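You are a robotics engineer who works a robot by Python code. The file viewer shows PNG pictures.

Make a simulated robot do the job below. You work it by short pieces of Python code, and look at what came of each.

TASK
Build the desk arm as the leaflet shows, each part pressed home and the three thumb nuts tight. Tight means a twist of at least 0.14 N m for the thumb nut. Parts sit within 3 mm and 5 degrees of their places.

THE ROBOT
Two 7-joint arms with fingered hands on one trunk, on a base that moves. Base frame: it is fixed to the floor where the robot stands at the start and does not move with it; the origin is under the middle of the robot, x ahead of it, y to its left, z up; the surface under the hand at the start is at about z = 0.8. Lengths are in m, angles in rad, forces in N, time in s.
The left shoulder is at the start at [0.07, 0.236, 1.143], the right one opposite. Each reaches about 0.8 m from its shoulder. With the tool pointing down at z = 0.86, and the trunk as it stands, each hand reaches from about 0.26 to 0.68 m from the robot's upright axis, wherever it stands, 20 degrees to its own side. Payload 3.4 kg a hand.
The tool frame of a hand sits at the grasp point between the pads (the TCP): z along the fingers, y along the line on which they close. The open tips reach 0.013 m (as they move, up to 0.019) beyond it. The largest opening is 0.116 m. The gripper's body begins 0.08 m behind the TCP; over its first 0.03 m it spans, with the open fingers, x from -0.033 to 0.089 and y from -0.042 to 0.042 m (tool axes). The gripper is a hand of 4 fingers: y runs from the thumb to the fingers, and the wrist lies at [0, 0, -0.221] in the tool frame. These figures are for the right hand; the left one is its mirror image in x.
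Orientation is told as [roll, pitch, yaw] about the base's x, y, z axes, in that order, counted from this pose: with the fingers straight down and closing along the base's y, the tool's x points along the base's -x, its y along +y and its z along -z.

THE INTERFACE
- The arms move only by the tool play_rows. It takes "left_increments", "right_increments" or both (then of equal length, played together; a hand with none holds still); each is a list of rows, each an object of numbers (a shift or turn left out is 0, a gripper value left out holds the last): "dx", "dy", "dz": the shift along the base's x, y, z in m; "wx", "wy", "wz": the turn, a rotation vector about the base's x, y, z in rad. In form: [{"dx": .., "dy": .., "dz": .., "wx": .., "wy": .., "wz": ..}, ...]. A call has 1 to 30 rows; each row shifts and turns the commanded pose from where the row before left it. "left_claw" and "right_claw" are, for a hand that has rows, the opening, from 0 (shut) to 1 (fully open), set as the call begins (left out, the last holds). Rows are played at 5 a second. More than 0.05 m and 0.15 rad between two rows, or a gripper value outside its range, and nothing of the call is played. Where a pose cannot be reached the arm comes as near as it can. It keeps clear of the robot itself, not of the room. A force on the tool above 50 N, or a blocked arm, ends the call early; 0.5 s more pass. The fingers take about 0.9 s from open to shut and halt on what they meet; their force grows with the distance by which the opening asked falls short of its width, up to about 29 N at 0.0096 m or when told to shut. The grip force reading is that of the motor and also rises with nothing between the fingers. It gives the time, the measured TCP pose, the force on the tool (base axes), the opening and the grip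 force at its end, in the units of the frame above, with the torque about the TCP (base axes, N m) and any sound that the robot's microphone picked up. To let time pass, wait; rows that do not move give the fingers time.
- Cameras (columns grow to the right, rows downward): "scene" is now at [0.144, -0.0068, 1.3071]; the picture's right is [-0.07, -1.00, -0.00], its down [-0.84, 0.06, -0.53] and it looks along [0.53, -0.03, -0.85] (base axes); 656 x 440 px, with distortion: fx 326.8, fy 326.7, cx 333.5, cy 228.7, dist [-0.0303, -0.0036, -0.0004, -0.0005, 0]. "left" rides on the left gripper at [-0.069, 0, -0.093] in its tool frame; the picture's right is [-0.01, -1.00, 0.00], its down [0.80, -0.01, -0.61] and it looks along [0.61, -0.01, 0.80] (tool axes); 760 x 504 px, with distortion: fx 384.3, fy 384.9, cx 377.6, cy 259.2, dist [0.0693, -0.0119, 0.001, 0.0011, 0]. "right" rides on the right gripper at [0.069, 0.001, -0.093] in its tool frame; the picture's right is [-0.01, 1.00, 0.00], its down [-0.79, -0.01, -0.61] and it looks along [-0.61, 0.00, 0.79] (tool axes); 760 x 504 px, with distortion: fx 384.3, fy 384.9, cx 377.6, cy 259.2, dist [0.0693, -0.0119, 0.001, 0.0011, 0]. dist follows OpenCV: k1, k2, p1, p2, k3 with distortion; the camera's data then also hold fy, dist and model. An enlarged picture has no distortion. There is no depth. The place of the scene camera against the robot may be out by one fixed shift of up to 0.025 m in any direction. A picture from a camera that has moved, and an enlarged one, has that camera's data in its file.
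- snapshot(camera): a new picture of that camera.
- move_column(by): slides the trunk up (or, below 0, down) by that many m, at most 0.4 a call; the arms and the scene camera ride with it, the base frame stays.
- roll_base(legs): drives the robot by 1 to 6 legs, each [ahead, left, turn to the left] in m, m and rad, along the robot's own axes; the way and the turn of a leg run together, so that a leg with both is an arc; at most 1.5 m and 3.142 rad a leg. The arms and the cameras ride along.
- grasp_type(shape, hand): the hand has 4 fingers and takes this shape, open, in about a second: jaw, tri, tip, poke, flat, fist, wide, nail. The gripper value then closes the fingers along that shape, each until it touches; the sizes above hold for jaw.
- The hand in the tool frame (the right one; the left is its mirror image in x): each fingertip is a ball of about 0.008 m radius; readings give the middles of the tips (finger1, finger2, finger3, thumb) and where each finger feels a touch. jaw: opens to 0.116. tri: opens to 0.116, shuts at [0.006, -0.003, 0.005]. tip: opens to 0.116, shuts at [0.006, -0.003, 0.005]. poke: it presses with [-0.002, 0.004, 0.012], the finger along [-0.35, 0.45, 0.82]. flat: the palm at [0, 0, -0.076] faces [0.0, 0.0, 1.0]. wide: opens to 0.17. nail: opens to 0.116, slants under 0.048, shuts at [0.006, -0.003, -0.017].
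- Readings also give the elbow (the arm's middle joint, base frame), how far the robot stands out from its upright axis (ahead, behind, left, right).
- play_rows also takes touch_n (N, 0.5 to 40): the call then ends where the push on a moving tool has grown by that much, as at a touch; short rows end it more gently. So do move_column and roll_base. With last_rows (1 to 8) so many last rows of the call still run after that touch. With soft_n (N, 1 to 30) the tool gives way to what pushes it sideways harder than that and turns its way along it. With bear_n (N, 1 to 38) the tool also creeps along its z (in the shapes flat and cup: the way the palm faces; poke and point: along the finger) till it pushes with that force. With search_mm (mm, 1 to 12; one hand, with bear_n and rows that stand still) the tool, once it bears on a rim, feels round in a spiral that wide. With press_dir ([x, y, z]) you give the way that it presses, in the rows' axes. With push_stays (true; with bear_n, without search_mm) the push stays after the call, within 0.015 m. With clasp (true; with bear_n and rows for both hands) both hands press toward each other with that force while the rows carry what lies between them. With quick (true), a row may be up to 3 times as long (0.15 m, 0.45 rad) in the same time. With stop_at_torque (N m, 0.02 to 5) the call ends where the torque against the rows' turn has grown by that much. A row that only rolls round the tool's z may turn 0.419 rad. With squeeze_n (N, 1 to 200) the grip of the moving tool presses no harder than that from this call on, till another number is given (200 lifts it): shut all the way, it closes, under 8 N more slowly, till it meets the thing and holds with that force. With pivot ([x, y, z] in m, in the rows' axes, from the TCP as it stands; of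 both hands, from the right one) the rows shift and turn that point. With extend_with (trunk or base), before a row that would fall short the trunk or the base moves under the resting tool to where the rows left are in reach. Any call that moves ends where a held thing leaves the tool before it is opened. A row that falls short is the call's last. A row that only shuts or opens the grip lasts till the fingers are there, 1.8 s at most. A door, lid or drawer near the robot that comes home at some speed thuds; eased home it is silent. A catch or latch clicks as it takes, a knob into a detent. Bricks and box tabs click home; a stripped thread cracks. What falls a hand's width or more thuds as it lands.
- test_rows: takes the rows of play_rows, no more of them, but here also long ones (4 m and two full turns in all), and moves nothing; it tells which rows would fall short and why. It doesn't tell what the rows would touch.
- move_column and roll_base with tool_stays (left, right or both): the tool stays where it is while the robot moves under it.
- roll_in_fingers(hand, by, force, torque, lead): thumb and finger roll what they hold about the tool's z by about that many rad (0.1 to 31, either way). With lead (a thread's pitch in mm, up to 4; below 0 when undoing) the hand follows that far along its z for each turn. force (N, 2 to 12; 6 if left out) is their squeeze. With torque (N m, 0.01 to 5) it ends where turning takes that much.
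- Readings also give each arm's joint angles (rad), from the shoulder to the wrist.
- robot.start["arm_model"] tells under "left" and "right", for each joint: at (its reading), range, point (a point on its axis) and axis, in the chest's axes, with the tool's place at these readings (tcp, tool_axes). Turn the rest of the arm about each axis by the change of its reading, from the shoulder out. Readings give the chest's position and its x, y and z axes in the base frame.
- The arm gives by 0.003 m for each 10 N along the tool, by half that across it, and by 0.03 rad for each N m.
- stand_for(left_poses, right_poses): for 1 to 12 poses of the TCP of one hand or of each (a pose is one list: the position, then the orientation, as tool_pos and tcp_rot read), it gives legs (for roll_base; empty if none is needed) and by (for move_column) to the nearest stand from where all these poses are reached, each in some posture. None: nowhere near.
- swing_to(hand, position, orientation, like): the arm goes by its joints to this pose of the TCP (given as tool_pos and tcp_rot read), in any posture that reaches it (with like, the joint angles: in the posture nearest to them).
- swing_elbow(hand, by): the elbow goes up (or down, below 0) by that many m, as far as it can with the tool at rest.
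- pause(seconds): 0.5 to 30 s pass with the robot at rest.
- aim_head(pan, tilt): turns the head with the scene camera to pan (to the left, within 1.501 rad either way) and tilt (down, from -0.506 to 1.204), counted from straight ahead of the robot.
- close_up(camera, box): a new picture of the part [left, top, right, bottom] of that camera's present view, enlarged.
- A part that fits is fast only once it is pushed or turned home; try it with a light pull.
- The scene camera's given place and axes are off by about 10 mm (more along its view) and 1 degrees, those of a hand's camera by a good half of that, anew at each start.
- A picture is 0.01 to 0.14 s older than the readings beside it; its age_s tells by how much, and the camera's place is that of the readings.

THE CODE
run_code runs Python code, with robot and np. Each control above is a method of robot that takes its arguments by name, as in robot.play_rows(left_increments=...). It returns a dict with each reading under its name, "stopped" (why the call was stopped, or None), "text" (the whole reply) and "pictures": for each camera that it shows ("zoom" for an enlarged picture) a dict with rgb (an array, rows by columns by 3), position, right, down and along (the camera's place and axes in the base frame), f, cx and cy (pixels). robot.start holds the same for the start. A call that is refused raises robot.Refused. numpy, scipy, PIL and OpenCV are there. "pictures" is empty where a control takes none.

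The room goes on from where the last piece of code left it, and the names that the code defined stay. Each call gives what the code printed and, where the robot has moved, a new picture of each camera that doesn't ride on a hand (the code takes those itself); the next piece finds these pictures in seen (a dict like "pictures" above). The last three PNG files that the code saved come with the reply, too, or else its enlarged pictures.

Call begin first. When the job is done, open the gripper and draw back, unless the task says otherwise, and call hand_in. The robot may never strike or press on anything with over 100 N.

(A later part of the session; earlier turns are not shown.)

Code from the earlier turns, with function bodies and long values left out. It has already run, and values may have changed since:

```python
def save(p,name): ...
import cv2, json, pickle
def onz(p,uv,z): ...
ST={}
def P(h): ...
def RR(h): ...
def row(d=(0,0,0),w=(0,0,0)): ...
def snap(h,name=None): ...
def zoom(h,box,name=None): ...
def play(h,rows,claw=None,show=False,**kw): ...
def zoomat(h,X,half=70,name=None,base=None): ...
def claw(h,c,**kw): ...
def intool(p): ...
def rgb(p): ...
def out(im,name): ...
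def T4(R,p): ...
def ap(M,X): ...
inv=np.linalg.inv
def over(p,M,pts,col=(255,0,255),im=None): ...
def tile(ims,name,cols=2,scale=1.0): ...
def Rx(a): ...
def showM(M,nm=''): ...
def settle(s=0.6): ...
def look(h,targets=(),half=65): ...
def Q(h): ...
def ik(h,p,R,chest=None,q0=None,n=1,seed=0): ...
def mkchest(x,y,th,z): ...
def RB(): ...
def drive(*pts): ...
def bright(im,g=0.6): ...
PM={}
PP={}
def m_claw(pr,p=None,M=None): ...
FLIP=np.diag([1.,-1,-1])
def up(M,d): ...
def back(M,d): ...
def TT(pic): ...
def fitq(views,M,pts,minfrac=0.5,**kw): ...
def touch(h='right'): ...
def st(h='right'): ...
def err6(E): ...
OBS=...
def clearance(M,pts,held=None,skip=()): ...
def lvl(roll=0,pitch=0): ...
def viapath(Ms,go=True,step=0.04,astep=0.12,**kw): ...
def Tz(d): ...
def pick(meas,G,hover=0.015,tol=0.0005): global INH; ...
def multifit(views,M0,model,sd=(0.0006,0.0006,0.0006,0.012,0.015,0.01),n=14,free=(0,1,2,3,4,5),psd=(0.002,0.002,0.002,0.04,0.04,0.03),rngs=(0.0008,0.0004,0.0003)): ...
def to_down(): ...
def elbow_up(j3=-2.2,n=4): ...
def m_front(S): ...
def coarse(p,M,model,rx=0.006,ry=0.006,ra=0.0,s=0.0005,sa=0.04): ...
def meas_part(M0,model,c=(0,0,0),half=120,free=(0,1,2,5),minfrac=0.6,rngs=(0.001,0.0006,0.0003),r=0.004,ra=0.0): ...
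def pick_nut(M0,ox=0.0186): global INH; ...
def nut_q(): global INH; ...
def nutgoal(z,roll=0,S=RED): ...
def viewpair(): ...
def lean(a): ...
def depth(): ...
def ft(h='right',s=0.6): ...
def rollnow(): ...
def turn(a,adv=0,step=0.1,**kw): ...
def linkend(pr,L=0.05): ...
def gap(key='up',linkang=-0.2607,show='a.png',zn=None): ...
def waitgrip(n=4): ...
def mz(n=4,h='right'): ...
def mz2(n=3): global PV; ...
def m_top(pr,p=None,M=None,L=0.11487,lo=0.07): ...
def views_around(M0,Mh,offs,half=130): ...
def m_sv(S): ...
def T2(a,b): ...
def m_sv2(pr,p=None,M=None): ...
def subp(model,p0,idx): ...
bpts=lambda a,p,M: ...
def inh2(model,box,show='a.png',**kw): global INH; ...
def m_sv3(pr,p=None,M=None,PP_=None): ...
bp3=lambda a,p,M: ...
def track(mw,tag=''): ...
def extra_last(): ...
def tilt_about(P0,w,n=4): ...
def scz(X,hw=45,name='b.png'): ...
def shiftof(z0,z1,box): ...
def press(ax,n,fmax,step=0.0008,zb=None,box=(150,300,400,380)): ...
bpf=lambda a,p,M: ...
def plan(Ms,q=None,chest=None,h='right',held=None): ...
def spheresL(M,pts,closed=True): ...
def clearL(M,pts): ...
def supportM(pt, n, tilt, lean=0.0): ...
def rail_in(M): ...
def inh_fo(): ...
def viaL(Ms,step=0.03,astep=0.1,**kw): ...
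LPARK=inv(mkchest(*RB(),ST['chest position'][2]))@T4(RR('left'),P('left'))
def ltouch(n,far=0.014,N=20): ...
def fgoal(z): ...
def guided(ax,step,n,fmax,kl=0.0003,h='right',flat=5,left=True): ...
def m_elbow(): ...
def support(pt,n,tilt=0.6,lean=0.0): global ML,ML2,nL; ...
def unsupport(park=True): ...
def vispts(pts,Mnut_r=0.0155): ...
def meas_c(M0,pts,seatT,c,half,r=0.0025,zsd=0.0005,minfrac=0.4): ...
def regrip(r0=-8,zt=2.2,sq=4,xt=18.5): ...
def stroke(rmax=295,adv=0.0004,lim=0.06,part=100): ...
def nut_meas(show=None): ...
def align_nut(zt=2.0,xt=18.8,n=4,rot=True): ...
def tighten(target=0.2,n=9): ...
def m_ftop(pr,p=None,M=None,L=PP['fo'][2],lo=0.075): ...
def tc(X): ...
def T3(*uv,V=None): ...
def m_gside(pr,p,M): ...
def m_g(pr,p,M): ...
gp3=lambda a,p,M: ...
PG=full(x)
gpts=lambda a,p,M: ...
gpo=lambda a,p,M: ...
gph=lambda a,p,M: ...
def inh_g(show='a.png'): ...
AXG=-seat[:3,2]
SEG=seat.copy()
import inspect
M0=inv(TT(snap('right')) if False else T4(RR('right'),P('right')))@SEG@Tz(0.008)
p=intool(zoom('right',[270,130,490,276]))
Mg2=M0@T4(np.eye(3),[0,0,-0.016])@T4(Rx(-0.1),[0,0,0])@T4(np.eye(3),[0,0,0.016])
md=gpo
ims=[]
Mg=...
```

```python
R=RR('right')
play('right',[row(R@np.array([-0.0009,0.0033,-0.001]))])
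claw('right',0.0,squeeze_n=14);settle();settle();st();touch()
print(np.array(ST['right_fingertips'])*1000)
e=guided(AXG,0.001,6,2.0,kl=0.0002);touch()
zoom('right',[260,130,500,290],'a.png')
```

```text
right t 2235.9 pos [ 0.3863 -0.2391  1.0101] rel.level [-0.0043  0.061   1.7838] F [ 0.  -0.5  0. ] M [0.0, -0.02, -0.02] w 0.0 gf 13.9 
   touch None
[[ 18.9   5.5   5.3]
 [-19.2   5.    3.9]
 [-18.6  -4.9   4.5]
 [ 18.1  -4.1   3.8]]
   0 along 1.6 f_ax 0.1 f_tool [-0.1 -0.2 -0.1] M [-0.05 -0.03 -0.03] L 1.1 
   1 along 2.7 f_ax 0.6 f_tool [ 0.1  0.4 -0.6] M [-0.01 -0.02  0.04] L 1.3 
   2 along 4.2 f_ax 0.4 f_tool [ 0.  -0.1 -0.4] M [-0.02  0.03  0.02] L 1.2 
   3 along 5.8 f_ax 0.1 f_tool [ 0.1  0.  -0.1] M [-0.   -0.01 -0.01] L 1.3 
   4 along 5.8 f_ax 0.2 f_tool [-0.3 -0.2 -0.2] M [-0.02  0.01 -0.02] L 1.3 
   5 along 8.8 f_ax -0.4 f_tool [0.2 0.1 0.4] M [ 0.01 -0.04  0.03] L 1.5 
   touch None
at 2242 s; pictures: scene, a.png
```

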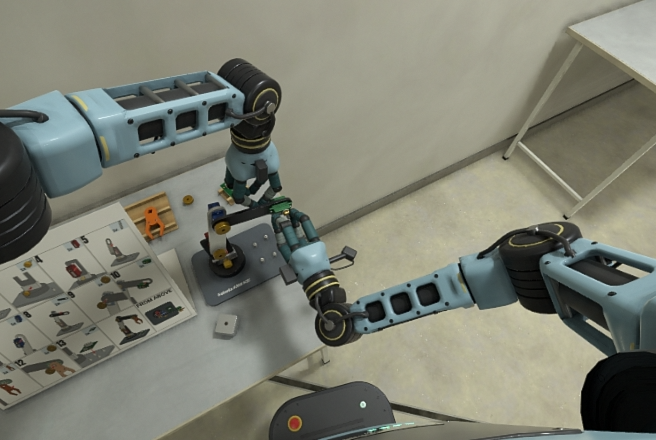

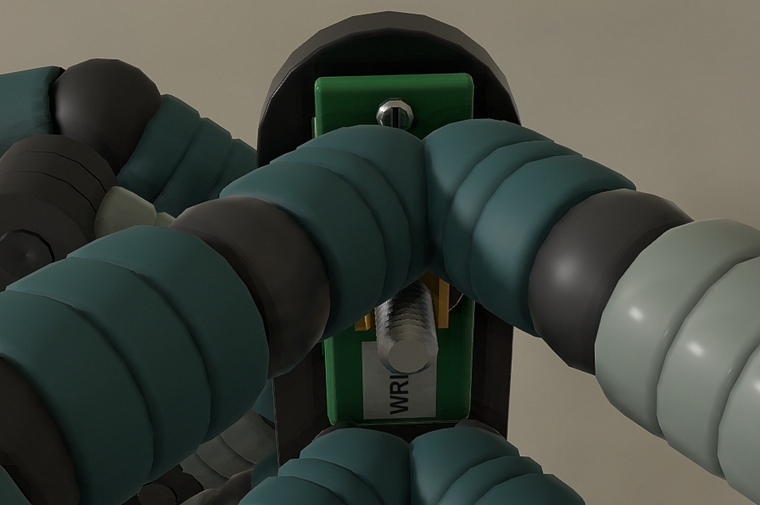

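```python
st();print(err6(inv(T4(RR('right'),P('right')))@SEG@Tz(0.012)@T4(FLIP,[0,0,0])))
play('right',[row(R@np.array([0,-0.001,0]))])
e=guided(AXG,0.0007,12,8.0,kl=0.0002);touch()
st();print(err6(inv(T4(RR('right'),P('right')))@SEG@Tz(0.012)@T4(FLIP,[0,0,0])))
zoom('right',[260,130,500,290],'a.png')
```

```text
right t 2241.7 pos [ 0.3952 -0.2395  1.0093] rel.level [-0.0043  0.061   1.7838] F [ 0.5 -0.4 -0.3] M [0.03, -0.02, 0.04] w 0.0 gf 6.6 
[-0.92 -2.35 15.79 -0.03 -1.27 -0.26]
   0 along 0.0 f_ax -0.1 f_tool [-0.  -0.2  0.1] M [ 0.01  0.01 -0.  ] L 1.4 
   1 along 2.6 f_ax 0.1 f_tool [-0.3  0.  -0.1] M [ 0.02 -0.01 -0.  ] L 0.9 
   2 along 3.3 f_ax 0.3 f_tool [-0.4 -0.5 -0.3] M [0.02 0.03 0.01] L 1.5 
   3 along 4.5 f_ax 0.7 f_tool [-0.2 -0.4 -0.7] M [-0.02 -0.01 -0.03] L 1.8 
   4 along 4.4 f_ax 0.5 f_tool [ 0.5 -0.1 -0.5] M [-0.01  0.   -0.01] L 2.0 
   5 along 5.0 f_ax 1.7 f_tool [-0.2  0.1 -1.7] M [-0.   -0.01  0.  ] L 2.4 
   6 along 4.5 f_ax 3.0 f_tool [ 0.5 -0.3 -3. ] M [-0.01 -0.02 -0.03] L 3.4 
   7 along 5.4 f_ax 4.7 f_tool [-0.  -0.7 -4.7] M [-0.01 -0.06  0.04] L 4.4 
   8 along 5.6 f_ax 4.5 f_tool [ 0.3  0.  -4.5] M [ 0.01 -0.01  0.01] L 4.7 
   9 along 5.9 f_ax 5.8 f_tool [-0.4 -1.5 -5.9] M [ 0.01 -0.06  0.  ] L 5.4 
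   10 along 6.6 f_ax 5.7 f_tool [-0.1 -0.9 -5.7] M [ 0.04 -0.06  0.02] L 5.7 
   11 along 6.9 f_ax 7.1 f_tool [ 0.  -1.6 -7.1] M [-0.01 -0.07  0.01] L 6.4 
   touch None
right t 2256.9 pos [ 0.3993 -0.2382  1.0123] rel.level [-0.0007  0.0584  1.7838] F [-6.8 -1.4  1.3] M [0.01, 0.0, 0.07] w 0.0 gf 14.3 
[ 0.84  0.22 11.55 -0.04 -1.04 -0.27]
at 2257 s; pictures: scene, a.png
```

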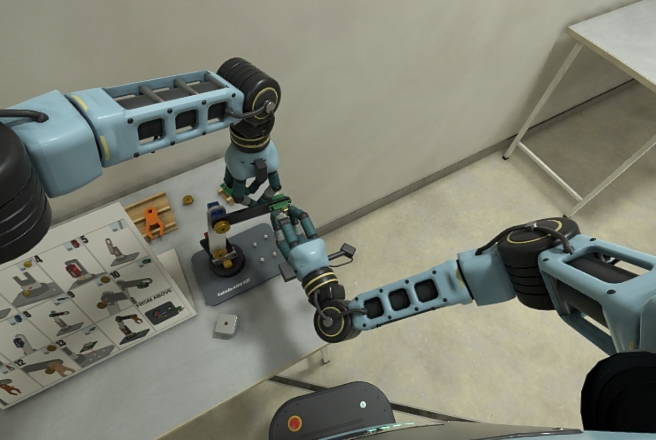

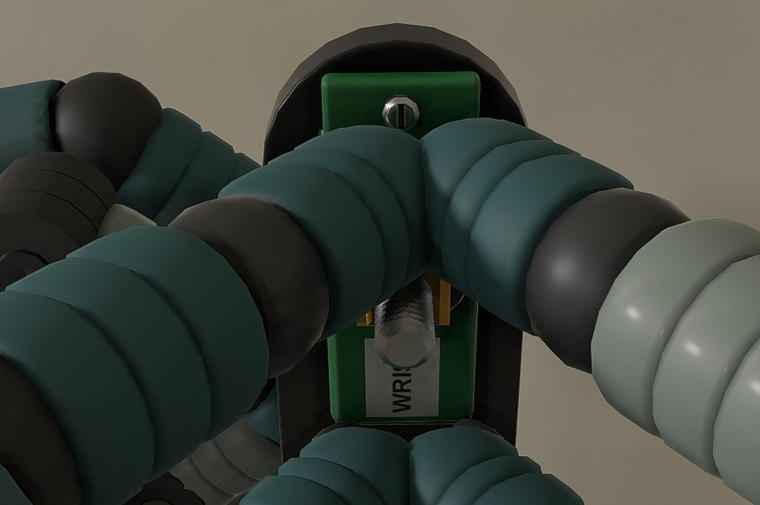

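```python
e=guided(AXG,0.0007,10,12.0,kl=0.0002);touch()
st();st('left');print(err6(inv(T4(RR('right'),P('right')))@SEG@Tz(0.012)@T4(FLIP,[0,0,0])))
zoom('right',[260,130,500,290],'a.png')
```

```text
> heard: snap
   0 along -0.1 f_ax 8.6 f_tool [-0.  -1.8 -8.6] M [ 0.03 -0.02 -0.  ] L 8.1 heard: snap
   touch None
right t 2257.8 pos [ 0.3992 -0.2376  1.0122] rel.level [0.     0.0575 1.7839] F [-9.1 -0.5  2.1] M [0.0, -0.03, 0.01] w 0.0 gf 13.9 
left t 2257.8 pos [ 0.4524 -0.2001  1.0322] rpy [ 0.185 -0.004  0.07 ] F [ 8.7  0.6 -0.4] M [0.03, 0.02, 0.01] w 0.0 gf 10.2 
[ 1.42 -0.01 11.62 -0.03 -0.99 -0.27]
at 2258 s; pictures: scene, a.png
```

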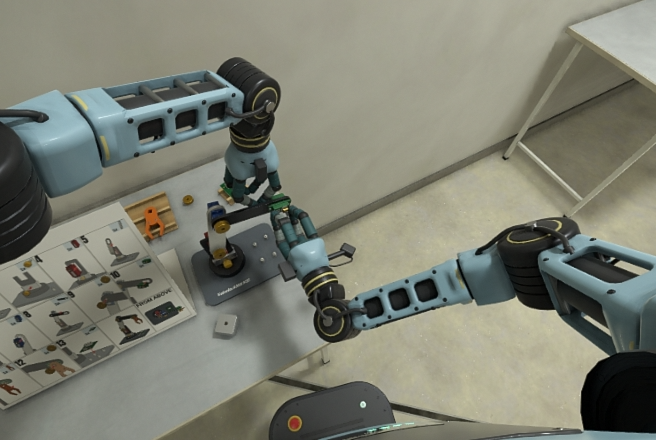

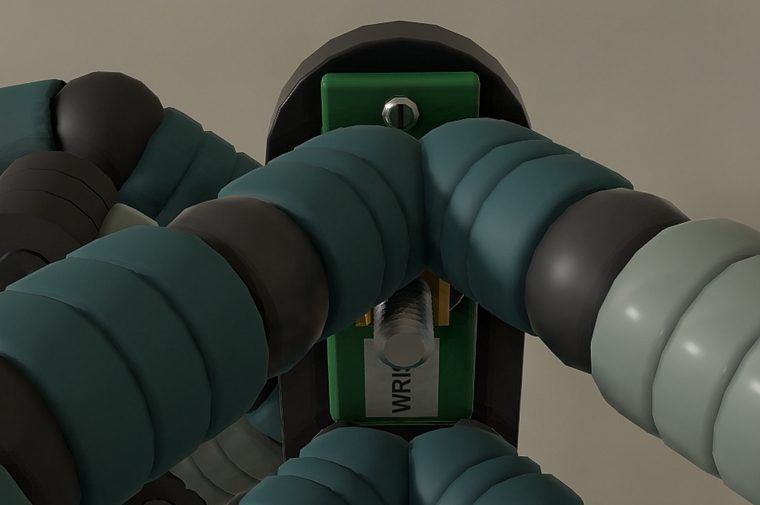

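```python
play('right',[row(-AXG*0.001)]*5+[row(-AXG*0.003)]*7);settle();st()
claw('right',0.6)
unsupport(park=False);st('left')
MG0=SEG@Tz(0.012)
Mh=T4(RR('right'),P('right'))
b,zs=look('right',[MG0[:3,3]],110)
out(bright(over(zs[0],MG0,gpo(0,zs[0],MG0))),'a.png')
s=snap('scene');zoomat('scene',SEG[:3,3],45,'c.png',s)
```

```text
right t 2261.2 pos [ 0.3761 -0.2405  1.0104] rel.level [-0.0036  0.0584  1.7838] F [-0.2  0.1  0.5] M [-0.01, -0.02, -0.02] w 0.0 gf 13.8 
left t 2265.8 pos [ 0.4697 -0.2154  1.211 ] rpy [0.176 0.004 0.057] F [ 0.1  0.4 -0.4] M [0.01, -0.01, -0.02] w 0.0 gf 10.6 
   qL [ 1.78   0.009 -1.777  0.899 -1.354  1.703 -0.449] {}
left t 2265.8 pos [ 0.4697 -0.2154  1.211 ] rpy [0.176 0.004 0.057] F [ 0.1  0.4 -0.4] M [0.01, -0.01, -0.02] w 0.0 gf 10.6
at 2266 s; pictures: scene, a.png, c.png
```

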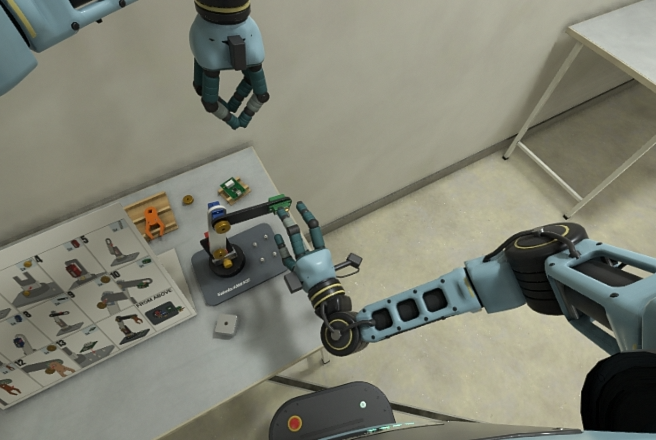

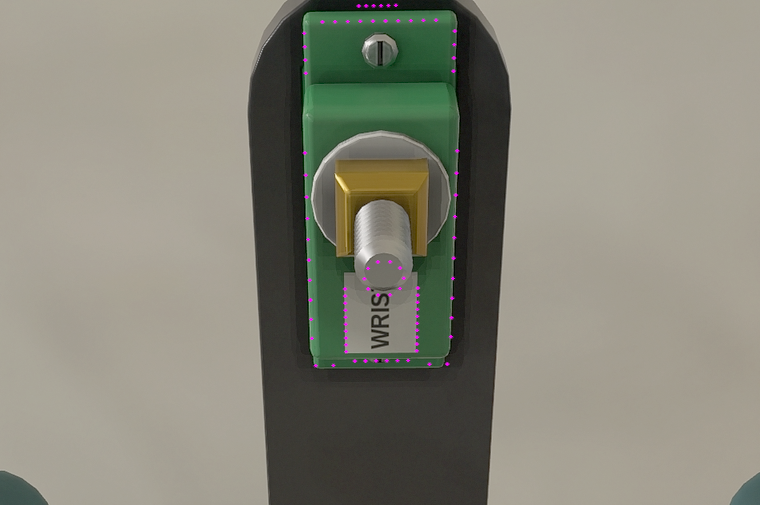

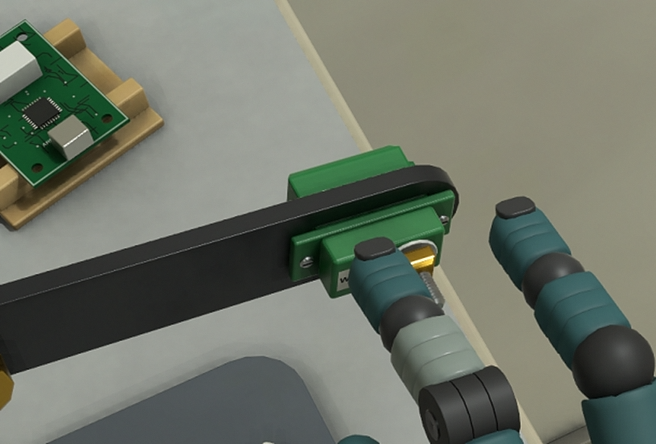

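```python
viaL([mkchest(*RB(),ST['chest position'][2])@LPARK],step=0.04,astep=0.14)
play('right',[row(-AXG*0.01)]*2);Mh=T4(RR('right'),P('right'))
V=views_around(MG0,Mh,[((0,0,0),(0,0,0)),((0,0,0),(0.25,0,0)),((0,0,0),(-0.25,0,0)),((0,0,0),(0,0,0))],half=110)
MGS=multifit(V[:3],MG0,gpo,n=8,sd=(0.0007,0.0005,0.0007,0.01,0.01,0.008));showM(MGS,'green');showM(MG0,'exp')
tile([bright(over(v,MGS,gpo(0,v,MGS))) for v in V[:3]],'a.png',cols=2)
s=snap('scene');zoom('scene',[0,290,210,430],'b.png')
```

```text
left t 2269.5 pos [0.4086 0.1017 1.3219] rpy [-0.005 -0.002  0.094] F [ 0.6 -0.7  0.4] M [-0.01, 0.01, -0.04] w 0.0 gf 9.8 
   qL [ 2.098  1.215 -1.676  1.831 -1.286  1.892 -0.618] {}
right t 2271.4 pos [ 0.3552 -0.2405  1.0099] rel.level [-0.0043  0.0556  1.7809] F [0.  0.1 0.5] M [-0.01, -0.01, 0.01] w 0.0697 gf 0.1 
   q [ 0.648  0.436 -1.883  1.621 -1.136 -1.398 -0.855] clear {'fa': 0.056}
right t 2273.2 pos [ 0.3576 -0.2385  0.9974] rel.level [0.1729 0.2779 1.7704] F [-0.2  0.4 -0.7] M [0.01, 0.02, -0.01] w 0.0697 gf 0.0 
   q [ 0.559  0.248 -1.894  1.232 -1.337 -1.56  -0.644] clear {'fa': 0.055, 'table': 0.078}
right t 2275.4 pos [ 0.3566 -0.2431  1.0232] rel.level [-0.181  -0.1677  1.7734] F [0.3 0.3 0.8] M [0.0, -0.02, 0.01] w 0.0697 gf 0.1 
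   q [ 0.735  0.571 -1.834  1.906 -0.834 -1.257 -1.075] clear {'fa': 0.054}
right t 2277.0 pos [ 0.3561 -0.2397  1.0096] rel.level [-0.0072  0.0538  1.782 ] F [-0.3  0.5 -0.7] M [0.02, 0.0, 0.02] w 0.0697 gf 0.0 
   q [ 0.637  0.44  -1.868  1.628 -1.14  -1.388 -0.867] clear {'fa': 0.056}
   score 156.9 [ 0.63  0.26  0.16  0.47 -1.25 -0.63]
   score 154.5 [ 0.58  0.23  0.22  0.91 -1.58 -0.73]
   score 151.2 [ 0.61  0.27  0.11  0.37 -0.9  -0.61]
green [ 0.4108 -0.2391  1.0124] euler [ 1.6098  0.2205 -1.523 ]
exp [ 0.4109 -0.2385  1.0123] euler [ 1.6061  0.2087 -1.5012]
at 2278 s; pictures: scene, a.png, b.png
```

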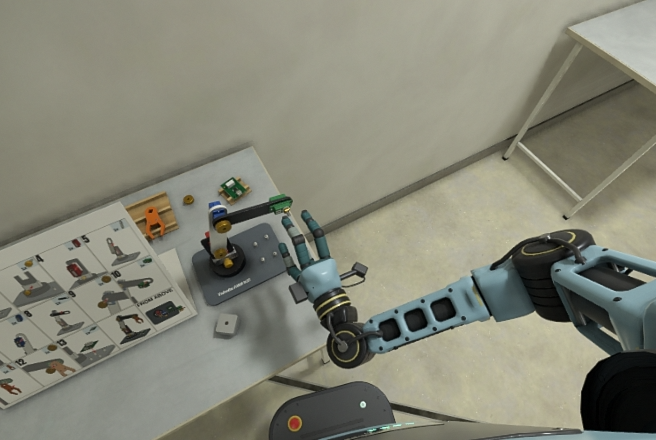

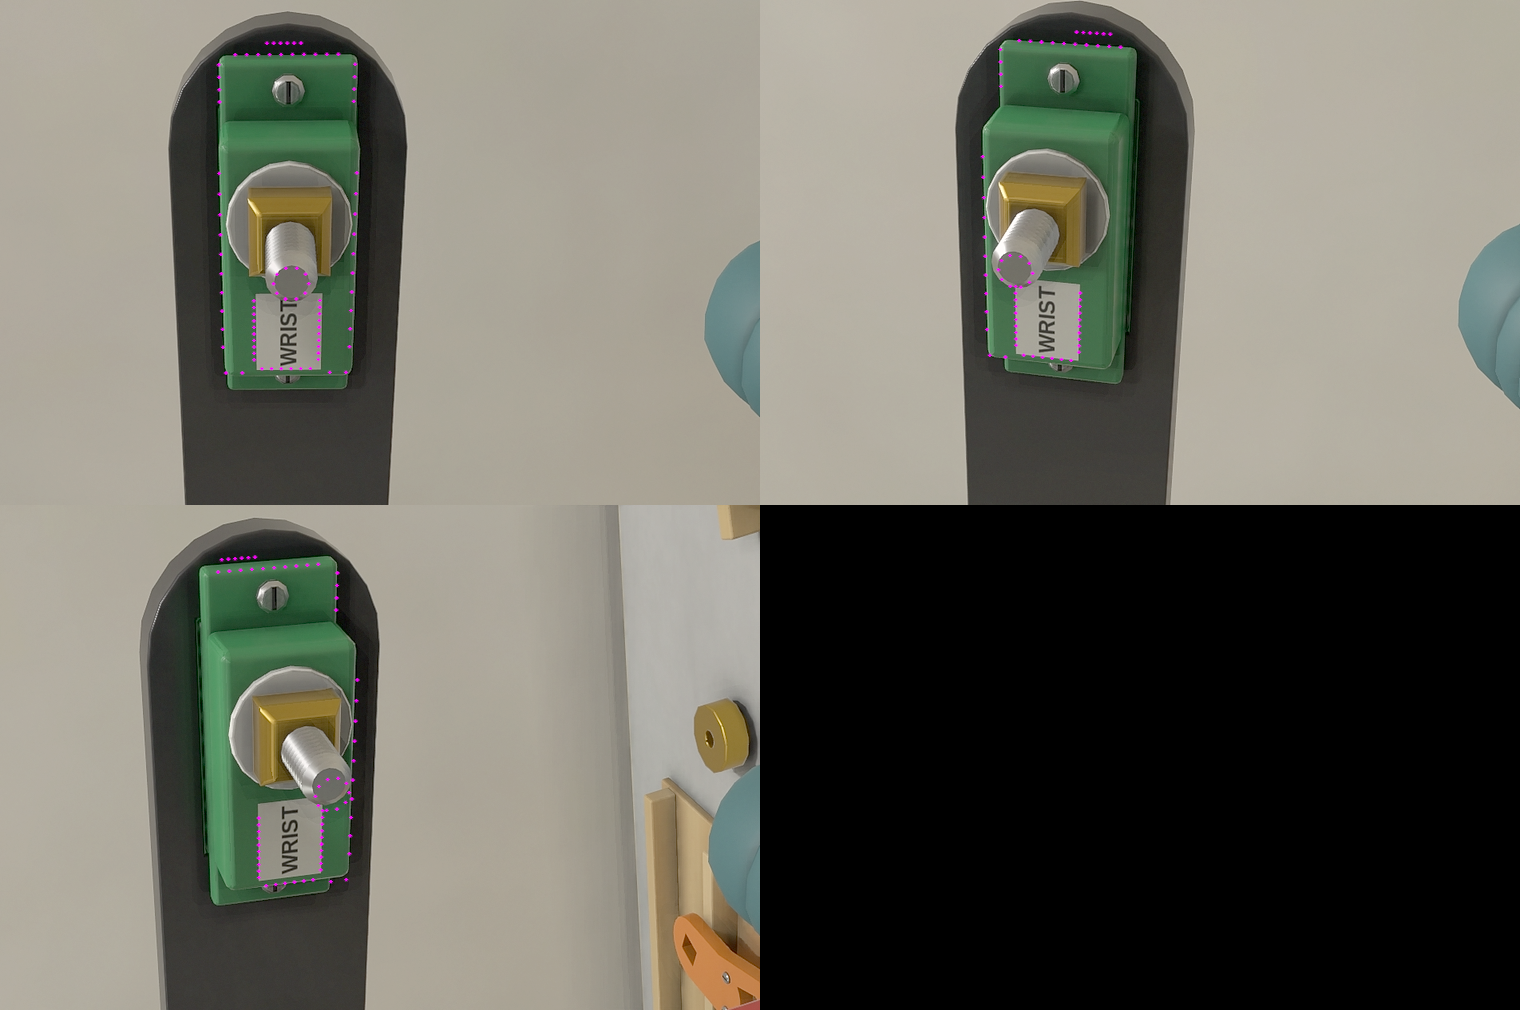

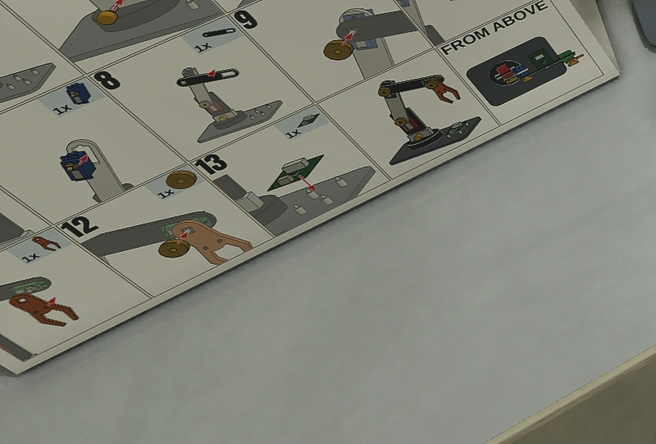

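```python
ims=[]
for box in ([0,355,60,400],[25,335,90,380],[65,315,130,360],[110,300,170,342]):
    z=zoom('scene',box);im=bright(rgb(z));H,W=im.shape[:2]
    im=cv2.warpAffine(im,cv2.getRotationMatrix2D((W/2,H/2),-25,1.0),(W,H));ims.append(im)
tile(ims,'a.png')
import os;print([f for f in os.listdir('.') if f.endswith('png')])
print(PP['cl']); print(FLIP)
```

```text
['bad.png', 'a.png', 'c.png', 'b.png']
[ 0.0147  0.0054 -0.0344  0.0236  0.0115  0.0148]
[[ 1.  0.  0.]
 [ 0. -1.  0.]
 [ 0.  0. -1.]]
at 2278 s; pictures: a.png
```

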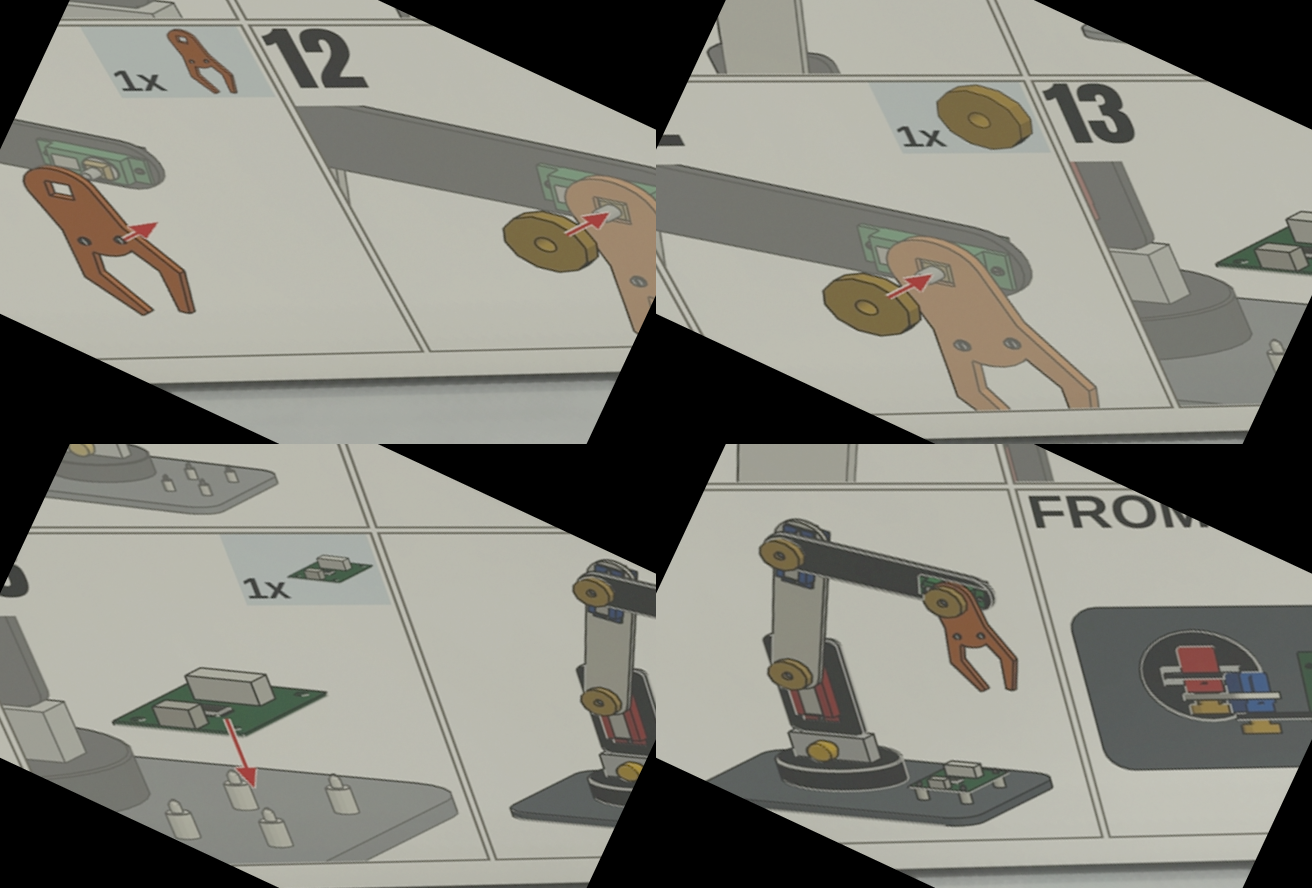

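```python
print(OBS.keys())
Mh=T4(RR('right'),P('right'))
viapath([back(Mh,0.04),T4(Mh[:3,:3],[0.31,-0.33,1.05]),T4(lvl(),[0.33,-0.5,1.09])],step=0.035,astep=0.12)
to_down()
```

```text
dict_keys(['leaf', 'br', 'pin', 'base', 'up', 'bl', 'fa'])
right t 2283.0 pos [ 0.329  -0.4989  1.0898] rel.level [ 0.003  -0.0036  0.0011] F [-0.6  0.6  0.2] M [0.0, 0.01, -0.02] w 0.0697 gf 0.1 
   q [ 1.042  1.333 -2.094  2.018 -1.401 -1.049 -2.159] clear {}
right t 2284.4 pos [ 0.3442 -0.6062  1.1005] rel.level [-0.2908  0.0006 -0.0005] F [-0.2 -0.4  0.1] M [-0.04, 0.01, 0.0] w 0.0697 gf 0.0 
   q [ 1.042  1.389 -2.     1.93  -1.173 -1.084 -2.173] clear {}
    [ 1.169  1.491 -1.883  2.075 -1.299 -0.503 -1.88 ]
    [ 1.281  1.587 -1.747  2.201 -1.396  0.087 -1.6  ]
    [ 1.379  1.681 -1.587  2.337 -1.607  0.682 -1.208]
    [ 1.419  1.763 -1.393  2.436 -1.792  1.265 -0.843]
right t 2293.3 pos [ 0.2302 -0.4963  1.2328] rpy [ 0.002 -0.002  2.885] F [-0.6 -1.1 -0.6] M [0.02, 0.01, 0.01] w 0.0697 gf 0.0 
   q [ 1.525  1.342 -1.241  2.197 -1.41   1.808 -0.644] clear {}
at 2293 s; pictures: scene
```

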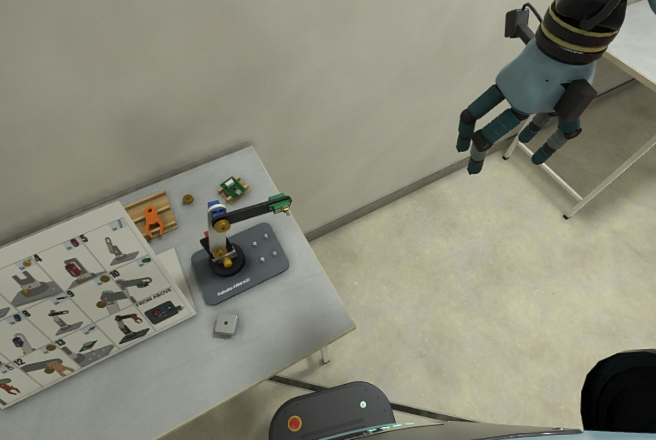

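```python
for k in ('fa','up','bl','leaf'): print(k,OBS[k].min(0),OBS[k].max(0))
MC=PM['cl'].copy();MC[2,3]=0.822;showM(MC,'claw')
G1=T4(FLIP,[-0.054,0,0.002])
for stand,ch in [((0.125,0.27,0.35),1.38),((0.125,0.09,0.15),1.34),((0.125,0.09,0.15),1.38),((0.125,0.2,0.3),1.36)]:
    print(stand,ch);C=mkchest(*stand,ch)
    for Mx in (up(MC@G1,0.3),MC@G1):
        s=ik('right',Mx[:3,3],Mx[:3,:3],chest=C,q0=Q('right'))
        for q,pts,mg in s[:2]: print('   ',q.round(2),pts[3].round(2),'%.2f'%mg,{k:round(float(v),3) for k,v in clearance(Mx,pts).items() if v<0.1})
```

```text
fa [ 0.4156 -0.2678  0.9919] [ 0.4324 -0.1075  1.0563]
up [ 0.4339 -0.1465  0.8974] [ 0.4434 -0.0699  1.0637]
bl [ 0.4015 -0.1424  0.9971] [ 0.4617 -0.1007  1.0573]
leaf [0.328 0.003 0.8  ] [0.5135 0.435  1.065 ]
claw [0.6827 0.0571 0.822 ] euler [0.     0.     0.0256]
(0.125, 0.27, 0.35) 1.38
    [ 1.32  1.48 -1.42  2.03 -1.63  1.49 -0.7 ] [ 0.42 -0.16  1.37] 0.48 {'wall': 0.066}
    [ 0.79  1.   -1.61  1.35 -1.9   0.82 -0.75] [ 0.46 -0.09  1.26] 0.96 {'leaf': 0.032, 'table': 0.01, 'wall': 0.066}
(0.125, 0.09, 0.15) 1.34
    [ 1.49  0.57 -1.45  1.64 -1.64  1.65 -0.38] [ 0.5  -0.22  1.32] 0.36 {'wall': 0.066}
    [ 0.96  0.31 -1.59  1.06 -2.01  1.13 -0.6 ] [ 0.46 -0.16  1.19] 0.72 {'leaf': 0.025, 'up': 0.057, 'bl': 0.056, 'fa': 0.067, 'table': 0.01, 'wall': 0.066}
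(0.125, 0.09, 0.15) 1.38
    [ 1.39  0.56 -1.45  1.63 -1.72  1.6  -0.39] [ 0.49 -0.22  1.34] 0.40 {'wall': 0.066}
    [ 0.86  0.21 -1.5   0.84 -2.07  1.06 -0.71] [ 0.45 -0.13  1.2 ] 0.61 {'leaf': 0.021, 'up': 0.067, 'bl': 0.068, 'fa': 0.076, 'table': 0.01, 'wall': 0.066}
(0.125, 0.2, 0.3) 1.36
    [ 1.36  1.18 -1.38  1.97 -1.64  1.6  -0.52] [ 0.46 -0.2   1.34] 0.41 {'wall': 0.066}
    [ 0.84  0.82 -1.55  1.37 -2.    0.98 -0.63] [ 0.47 -0.13  1.22] 0.86 {'leaf': 0.029, 'up': 0.088, 'bl': 0.085, 'fa': 0.1, 'table': 0.01, 'wall': 0.066}
at 2293 s; pictures: none, as the robot has not moved
```

```python
drive((-0.08,0.06,0.05),(-0.07,0.2,0.3),(0.125,0.27,0.35))
print(ST['chest position']);st()
viapath([up(MC@G1,0.38)]);elbow_up()
viapath([up(MC@G1,0.2)]);elbow_up()
plan([up(MC@G1,0.1),MC@G1])
```

```text
base [0.1222 0.2739 0.364 ] None 
[0.1259, 0.2711, 1.3754]
right t 2298.2 pos [0.5742 0.1328 1.2351] rpy [ 0.001  0.001 -2.836] F [-0.7 -0.5 -0.2] M [0.01, -0.02, 0.02] w 0.0697 gf 0.0 
right t 2299.4 pos [0.6292 0.0548 1.203 ] rpy [ 0.001  0.    -3.113] F [-0.2  0.  -0.7] M [0.0, -0.02, -0.02] w 0.0697 gf 0.1 
   q [ 1.431  1.491 -1.269  2.018 -1.511  1.723 -0.707] clear {'wall': 0.069}
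   q [ 2.618  1.442 -2.517  2.018 -1.426  1.609 -0.717] elbow [0.4123, -0.1597, 1.4099] clear [0.375 0.358 0.182]
right t 2303.2 pos [0.6297 0.0547 1.0242] rpy [ 0.    -0.005 -3.114] F [ 0.1 -0.2  0.2] M [0.02, 0.01, -0.02] w 0.0697 gf 0.1 
   q [ 1.943  1.384 -2.37   1.941 -1.669  1.143 -0.688] clear {'leaf': 0.077, 'wall': 0.067}
   q [ 1.943  1.384 -2.37   1.941 -1.669  1.143 -0.688] elbow [0.4342, -0.1479, 1.3746] clear [0.347 0.216 0.118]
   [0.629 0.056 0.924] q [ 1.64  1.16 -2.39  1.72 -1.68  0.81 -0.64] elbow [ 0.48 -0.11  1.36] mg 0.17 {'leaf': 0.074, 'wall': 0.066}
   [0.629 0.056 0.824] q [ 1.3   0.91 -2.35  1.39 -1.58  0.57 -0.68] elbow [ 0.51 -0.06  1.3 ] mg 0.21 {'leaf': 0.049, 'table': 0.01, 'wall': 0.066}
at 2303 s; pictures: scene
```

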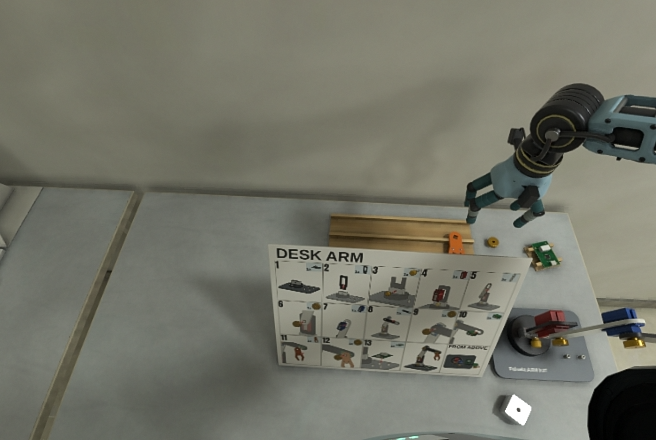

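```python
viapath([up(MC@G1,0.12)],step=0.025);elbow_up()
b,zs=look('right',[ap(MC,[-0.035,0,0])],150);V=[zs[0]]
viapath([up(MC@G1,0.05)],step=0.02);elbow_up()
b,zs=look('right',[ap(MC,[-0.035,0,0])],200);V.append(zs[0])
mcl=m_claw(PP['cl'])
tile([bright(over(v,MC,mcl)) for v in V],'a.png');save(b,'b.png')
```

```text
right t 2304.6 pos [0.6279 0.0552 0.9434] rpy [-0.001  0.004 -3.113] F [-0.8 -0.5 -0.3] M [-0.03, 0.01, -0.02] w 0.0697 gf 0.1 
   q [ 1.515  1.257 -2.183  1.777 -1.754  0.923 -0.649] clear {'leaf': 0.069, 'wall': 0.069}
   q [ 1.765  1.157 -2.52   1.768 -1.662  0.792 -0.627] elbow [0.48, -0.1072, 1.376] clear [0.335 0.153 0.116]
right t 2308.5 pos [0.6293 0.0549 0.8739] rpy [-0.001  0.    -3.119] F [-0.2  0.5  0.5] M [-0.02, 0.03, 0.01] w 0.0697 gf 0.1 
   q [ 1.347  1.063 -2.241  1.546 -1.712  0.707 -0.642] clear {'leaf': 0.06, 'table': 0.06, 'wall': 0.067}
   q [ 1.347  1.063 -2.241  1.546 -1.712  0.707 -0.642] elbow [0.4867, -0.0852, 1.3281] clear [0.284 0.115 0.117]
at 2309 s; pictures: scene, a.png, b.png
```

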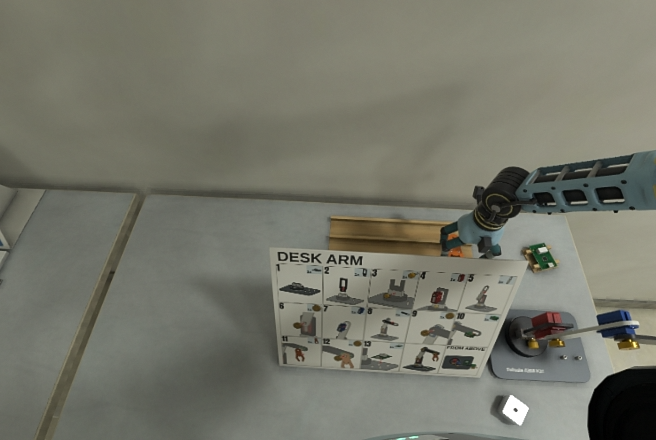

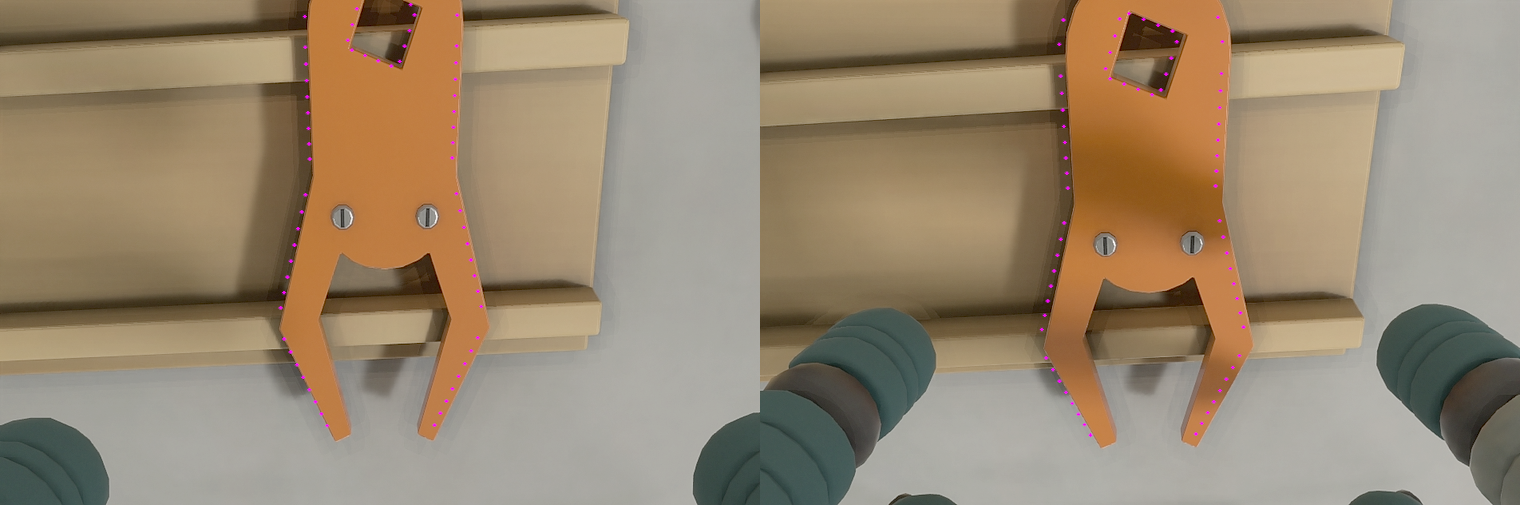

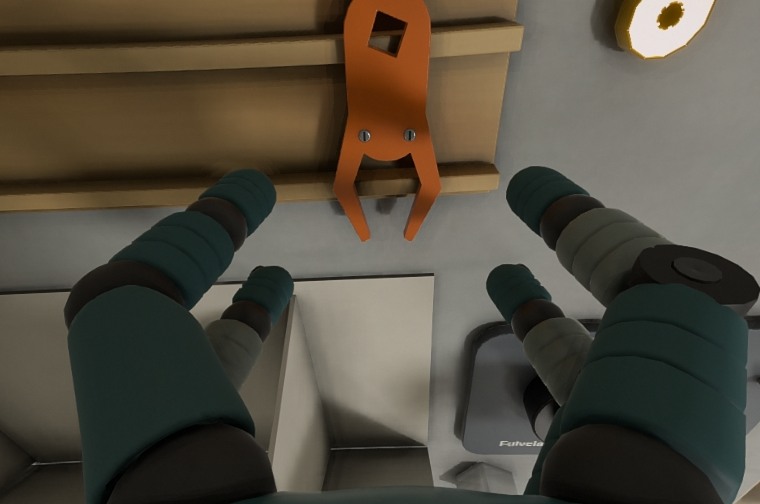

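```python
b,zs=look('right',[ap(MC,[-0.03,0,0])],230);V.append(zs[0])
M1=coarse(V[1],MC,mcl,0.003,0.003,0,s=0.00025)
MC1=fitq(V,M1,mcl,free=(0,1,2,5),psd=[0.003,0.003,0.002,1,1,0.03],rngs=(0.001,0.0006,0.0003),quiet=True);showM(MC1,'claw')
v=V[1];zr=MC1[2,3]-0.0055
for nm,u in [('r1 far L',(60,80)),('r1 near L',(60,123)),('r1 far R',(600,45)),('r1 near R',(600,90)),('r2 far L',(200,336)),('r2 near L',(200,366)),('r2 far R',(560,320)),('r2 near R',(560,350))]:
    X=onz(v,np.array(u,float),zr);print(nm,(ap(inv(MC1),X)*1000).round(1))
for nm,u in [('scr L',(345,244)),('scr R',(432,243)),('knee L',(284,347)),('knee R',(492,346)),('waist L',(313,206)),('waist R',(463,204)),('tip L',(342,447)),('tip R',(436,446)),('crotch',(388,293))]:
    X=onz(v,np.array(u,float),MC1[2,3]);print(nm,(ap(inv(MC1),X)*1000).round(1))
tile([bright(over(v,MC1,mcl)) for v in V[1:]],'a.png')
```

```text
good 171 of 199
claw [0.6827 0.0558 0.8237] euler [0.     0.     0.0251]
r1 far L [-3.7 61.5 -5.5]
r1 near L [-11.1  63.5  -5.5]
r1 far R [  0.6 -39.   -5.5]
r1 near R [ -6.8 -40.3  -5.5]
r2 far L [-56.6  43.2  -5.5]
r2 near L [-64.3  44.4  -5.5]
r2 far R [-53.7 -39.2  -5.5]
r2 near R [-61.2 -40.3  -5.5]
scr L [-33.7   8.7   0. ]
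scr R [-33.7  -9.1   0. ]
knee L [-56.8  23.3   0. ]
knee R [-57.2 -23.4   0. ]
waist L [-25.9  14.9   0. ]
waist R [-25.9 -15.    0. ]
tip L [-84.2  11.3   0. ]
tip R [-84.2 -11.9   0. ]
crotch [-44.4  -0.1   0. ]
at 2310 s; pictures: scene, a.png
```

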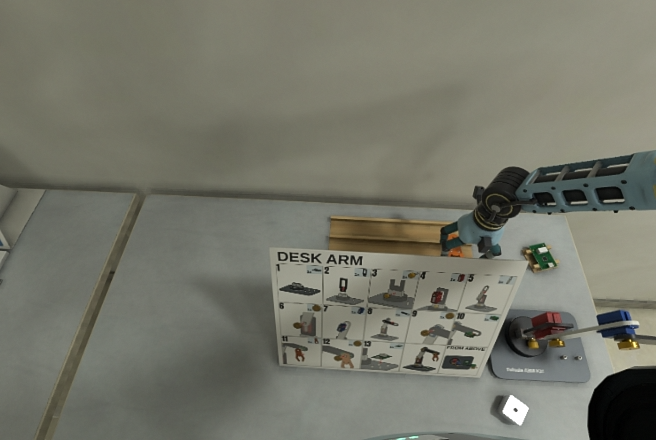

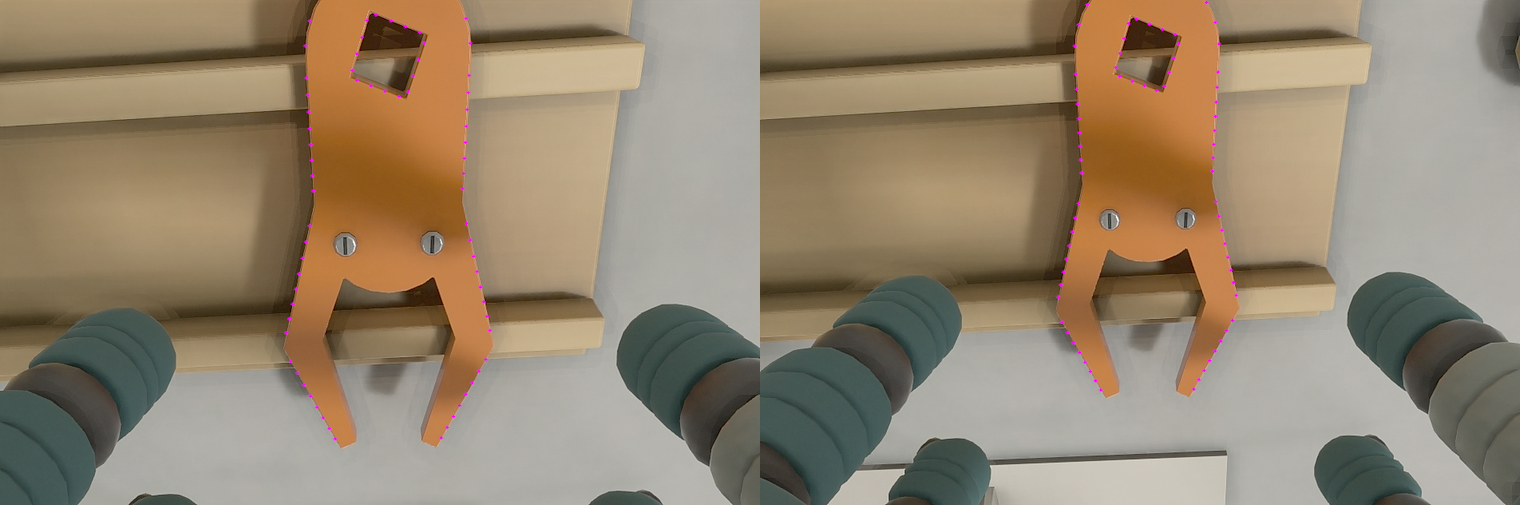

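```python
MC=MC1.copy();MC[2,3]=0.8228
claw('right',0.5)
mc=meas_part(MC,mcl,c=(-0.035,0,0),half=230,minfrac=0.5)
G1=T4(FLIP,[-0.056,0,0.002])
b,M=pick(mc,G1,hover=0.02,tol=0.0005);mc.show('a.png');st();save(b,'b.png')
```

```text
good 69 of 69
   good 68 of 68
   err mm/deg [-0.35  0.2  21.34 -0.04  0.03 -0.24] F [0.5 0.3 0.7]
   good 61 of 61
   err mm/deg [-0.06  0.3   1.04 -0.06 -0.15  0.21] F [ 0.  -0.5 -0.1]
   good 61 of 61
   err mm/deg [-0.01 -0.59  0.44 -0.07 -0.14  0.18] F [-0.3 -0.1 -0.3]
   good 61 of 61
   err mm/deg [ 0.89  0.18 -0.21 -0.05 -0.16 -0.3 ] F [-0.6 -0.2  0.2]
   good 61 of 61
   err mm/deg [-0.12 -0.27 -0.4  -0.12  0.41  0.23] F [ 0.4 -0.1  0.3]
   q [ 1.141  0.974 -2.114  1.374 -1.698  0.654 -0.702] clear {'leaf': 0.044, 'table': 0.013, 'wall': 0.068}
right t 2319.6 pos [0.6274 0.0552 0.8256] rpy [ 0.001 -0.006 -3.115] F [ 0.4 -0.1  0.3] M [0.02, 0.0, -0.02] w 0.0575 gf 0.0
at 2320 s; pictures: scene, a.png, b.png
```

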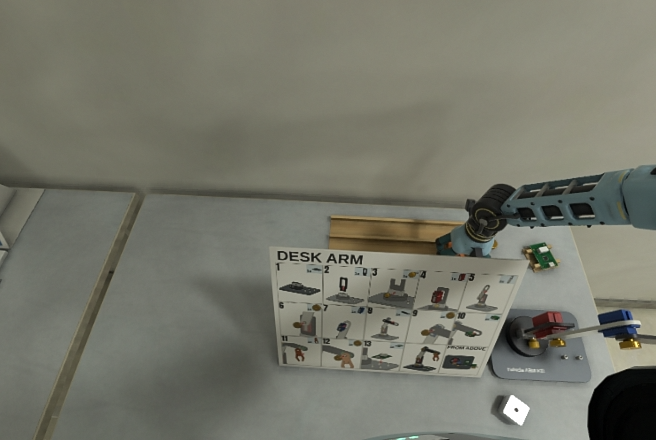

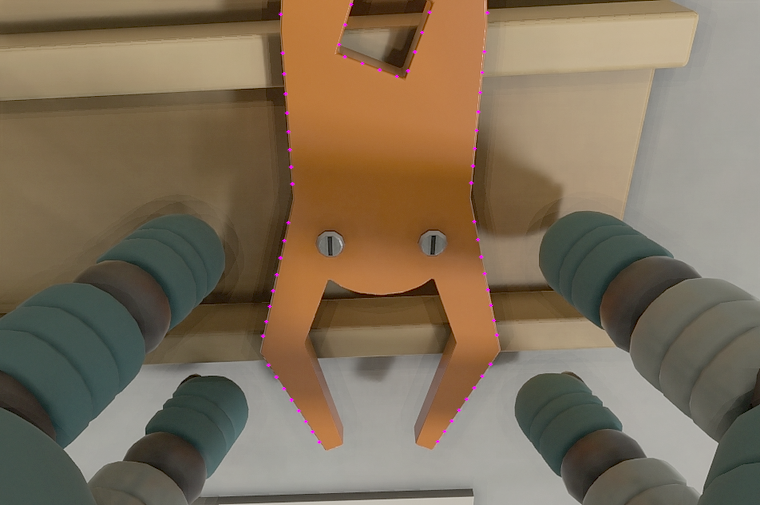

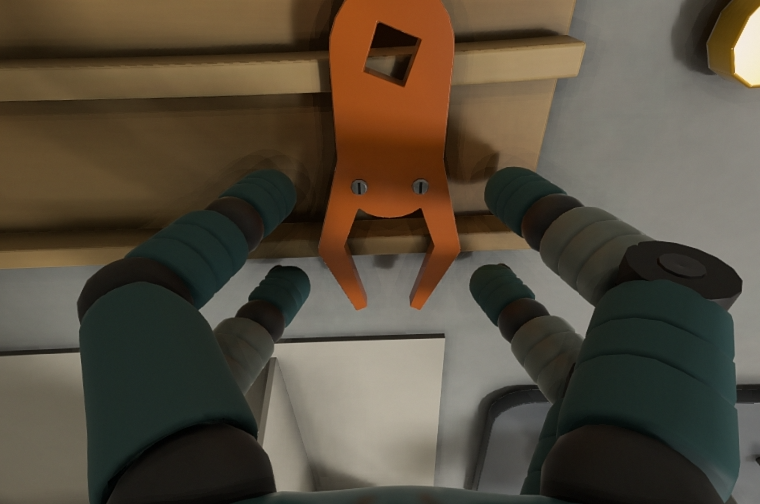

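```python
def slidecl(d):
    claw('right',0.0,squeeze_n=5);waitgrip();touch();print((np.array(ST['right_fingertips'])*1000).round(1))
    x=mc.last[:3,0];n=int(np.ceil(d/0.0015))
    r=play('right',[row((0,0,0.0005))]+[row(-x*d/n)]*n+[row((0,0,-0.0005))],touch_n=4);settle();st()
    claw('right',0.5);settle()
    mc.M=T4(np.eye(3),-x*d)@mc.M;b,M=mc();showM(M,'claw');return b,M
b,M=slidecl(0.009);mc.show('a.png');save(b,'b.png')
```

```text
touch [[0.017, 0.0184, 0.0047], [-0.0161, 0.0195, 0.005], [-0.0154, -0.0172, 0.0044], [0.017, -0.0179, 0.0047]]
[[ 19.3  24.4   5. ]
 [-19.3  24.3   4.3]
 [-18.6 -23.2   5.3]
 [ 19.4 -23.8   4.8]]
right t 2324.2 pos [0.618  0.0563 0.8263] rpy [ 0.001 -0.006 -3.115] F [-0.2 -0.3  0. ] M [0.02, -0.01, -0.03] w 0.0321 gf 3.6 
   good 61 of 61
claw [0.6738 0.0557 0.8233] euler [0.     0.     0.0217]
at 2327 s; pictures: scene, a.png, b.png
```

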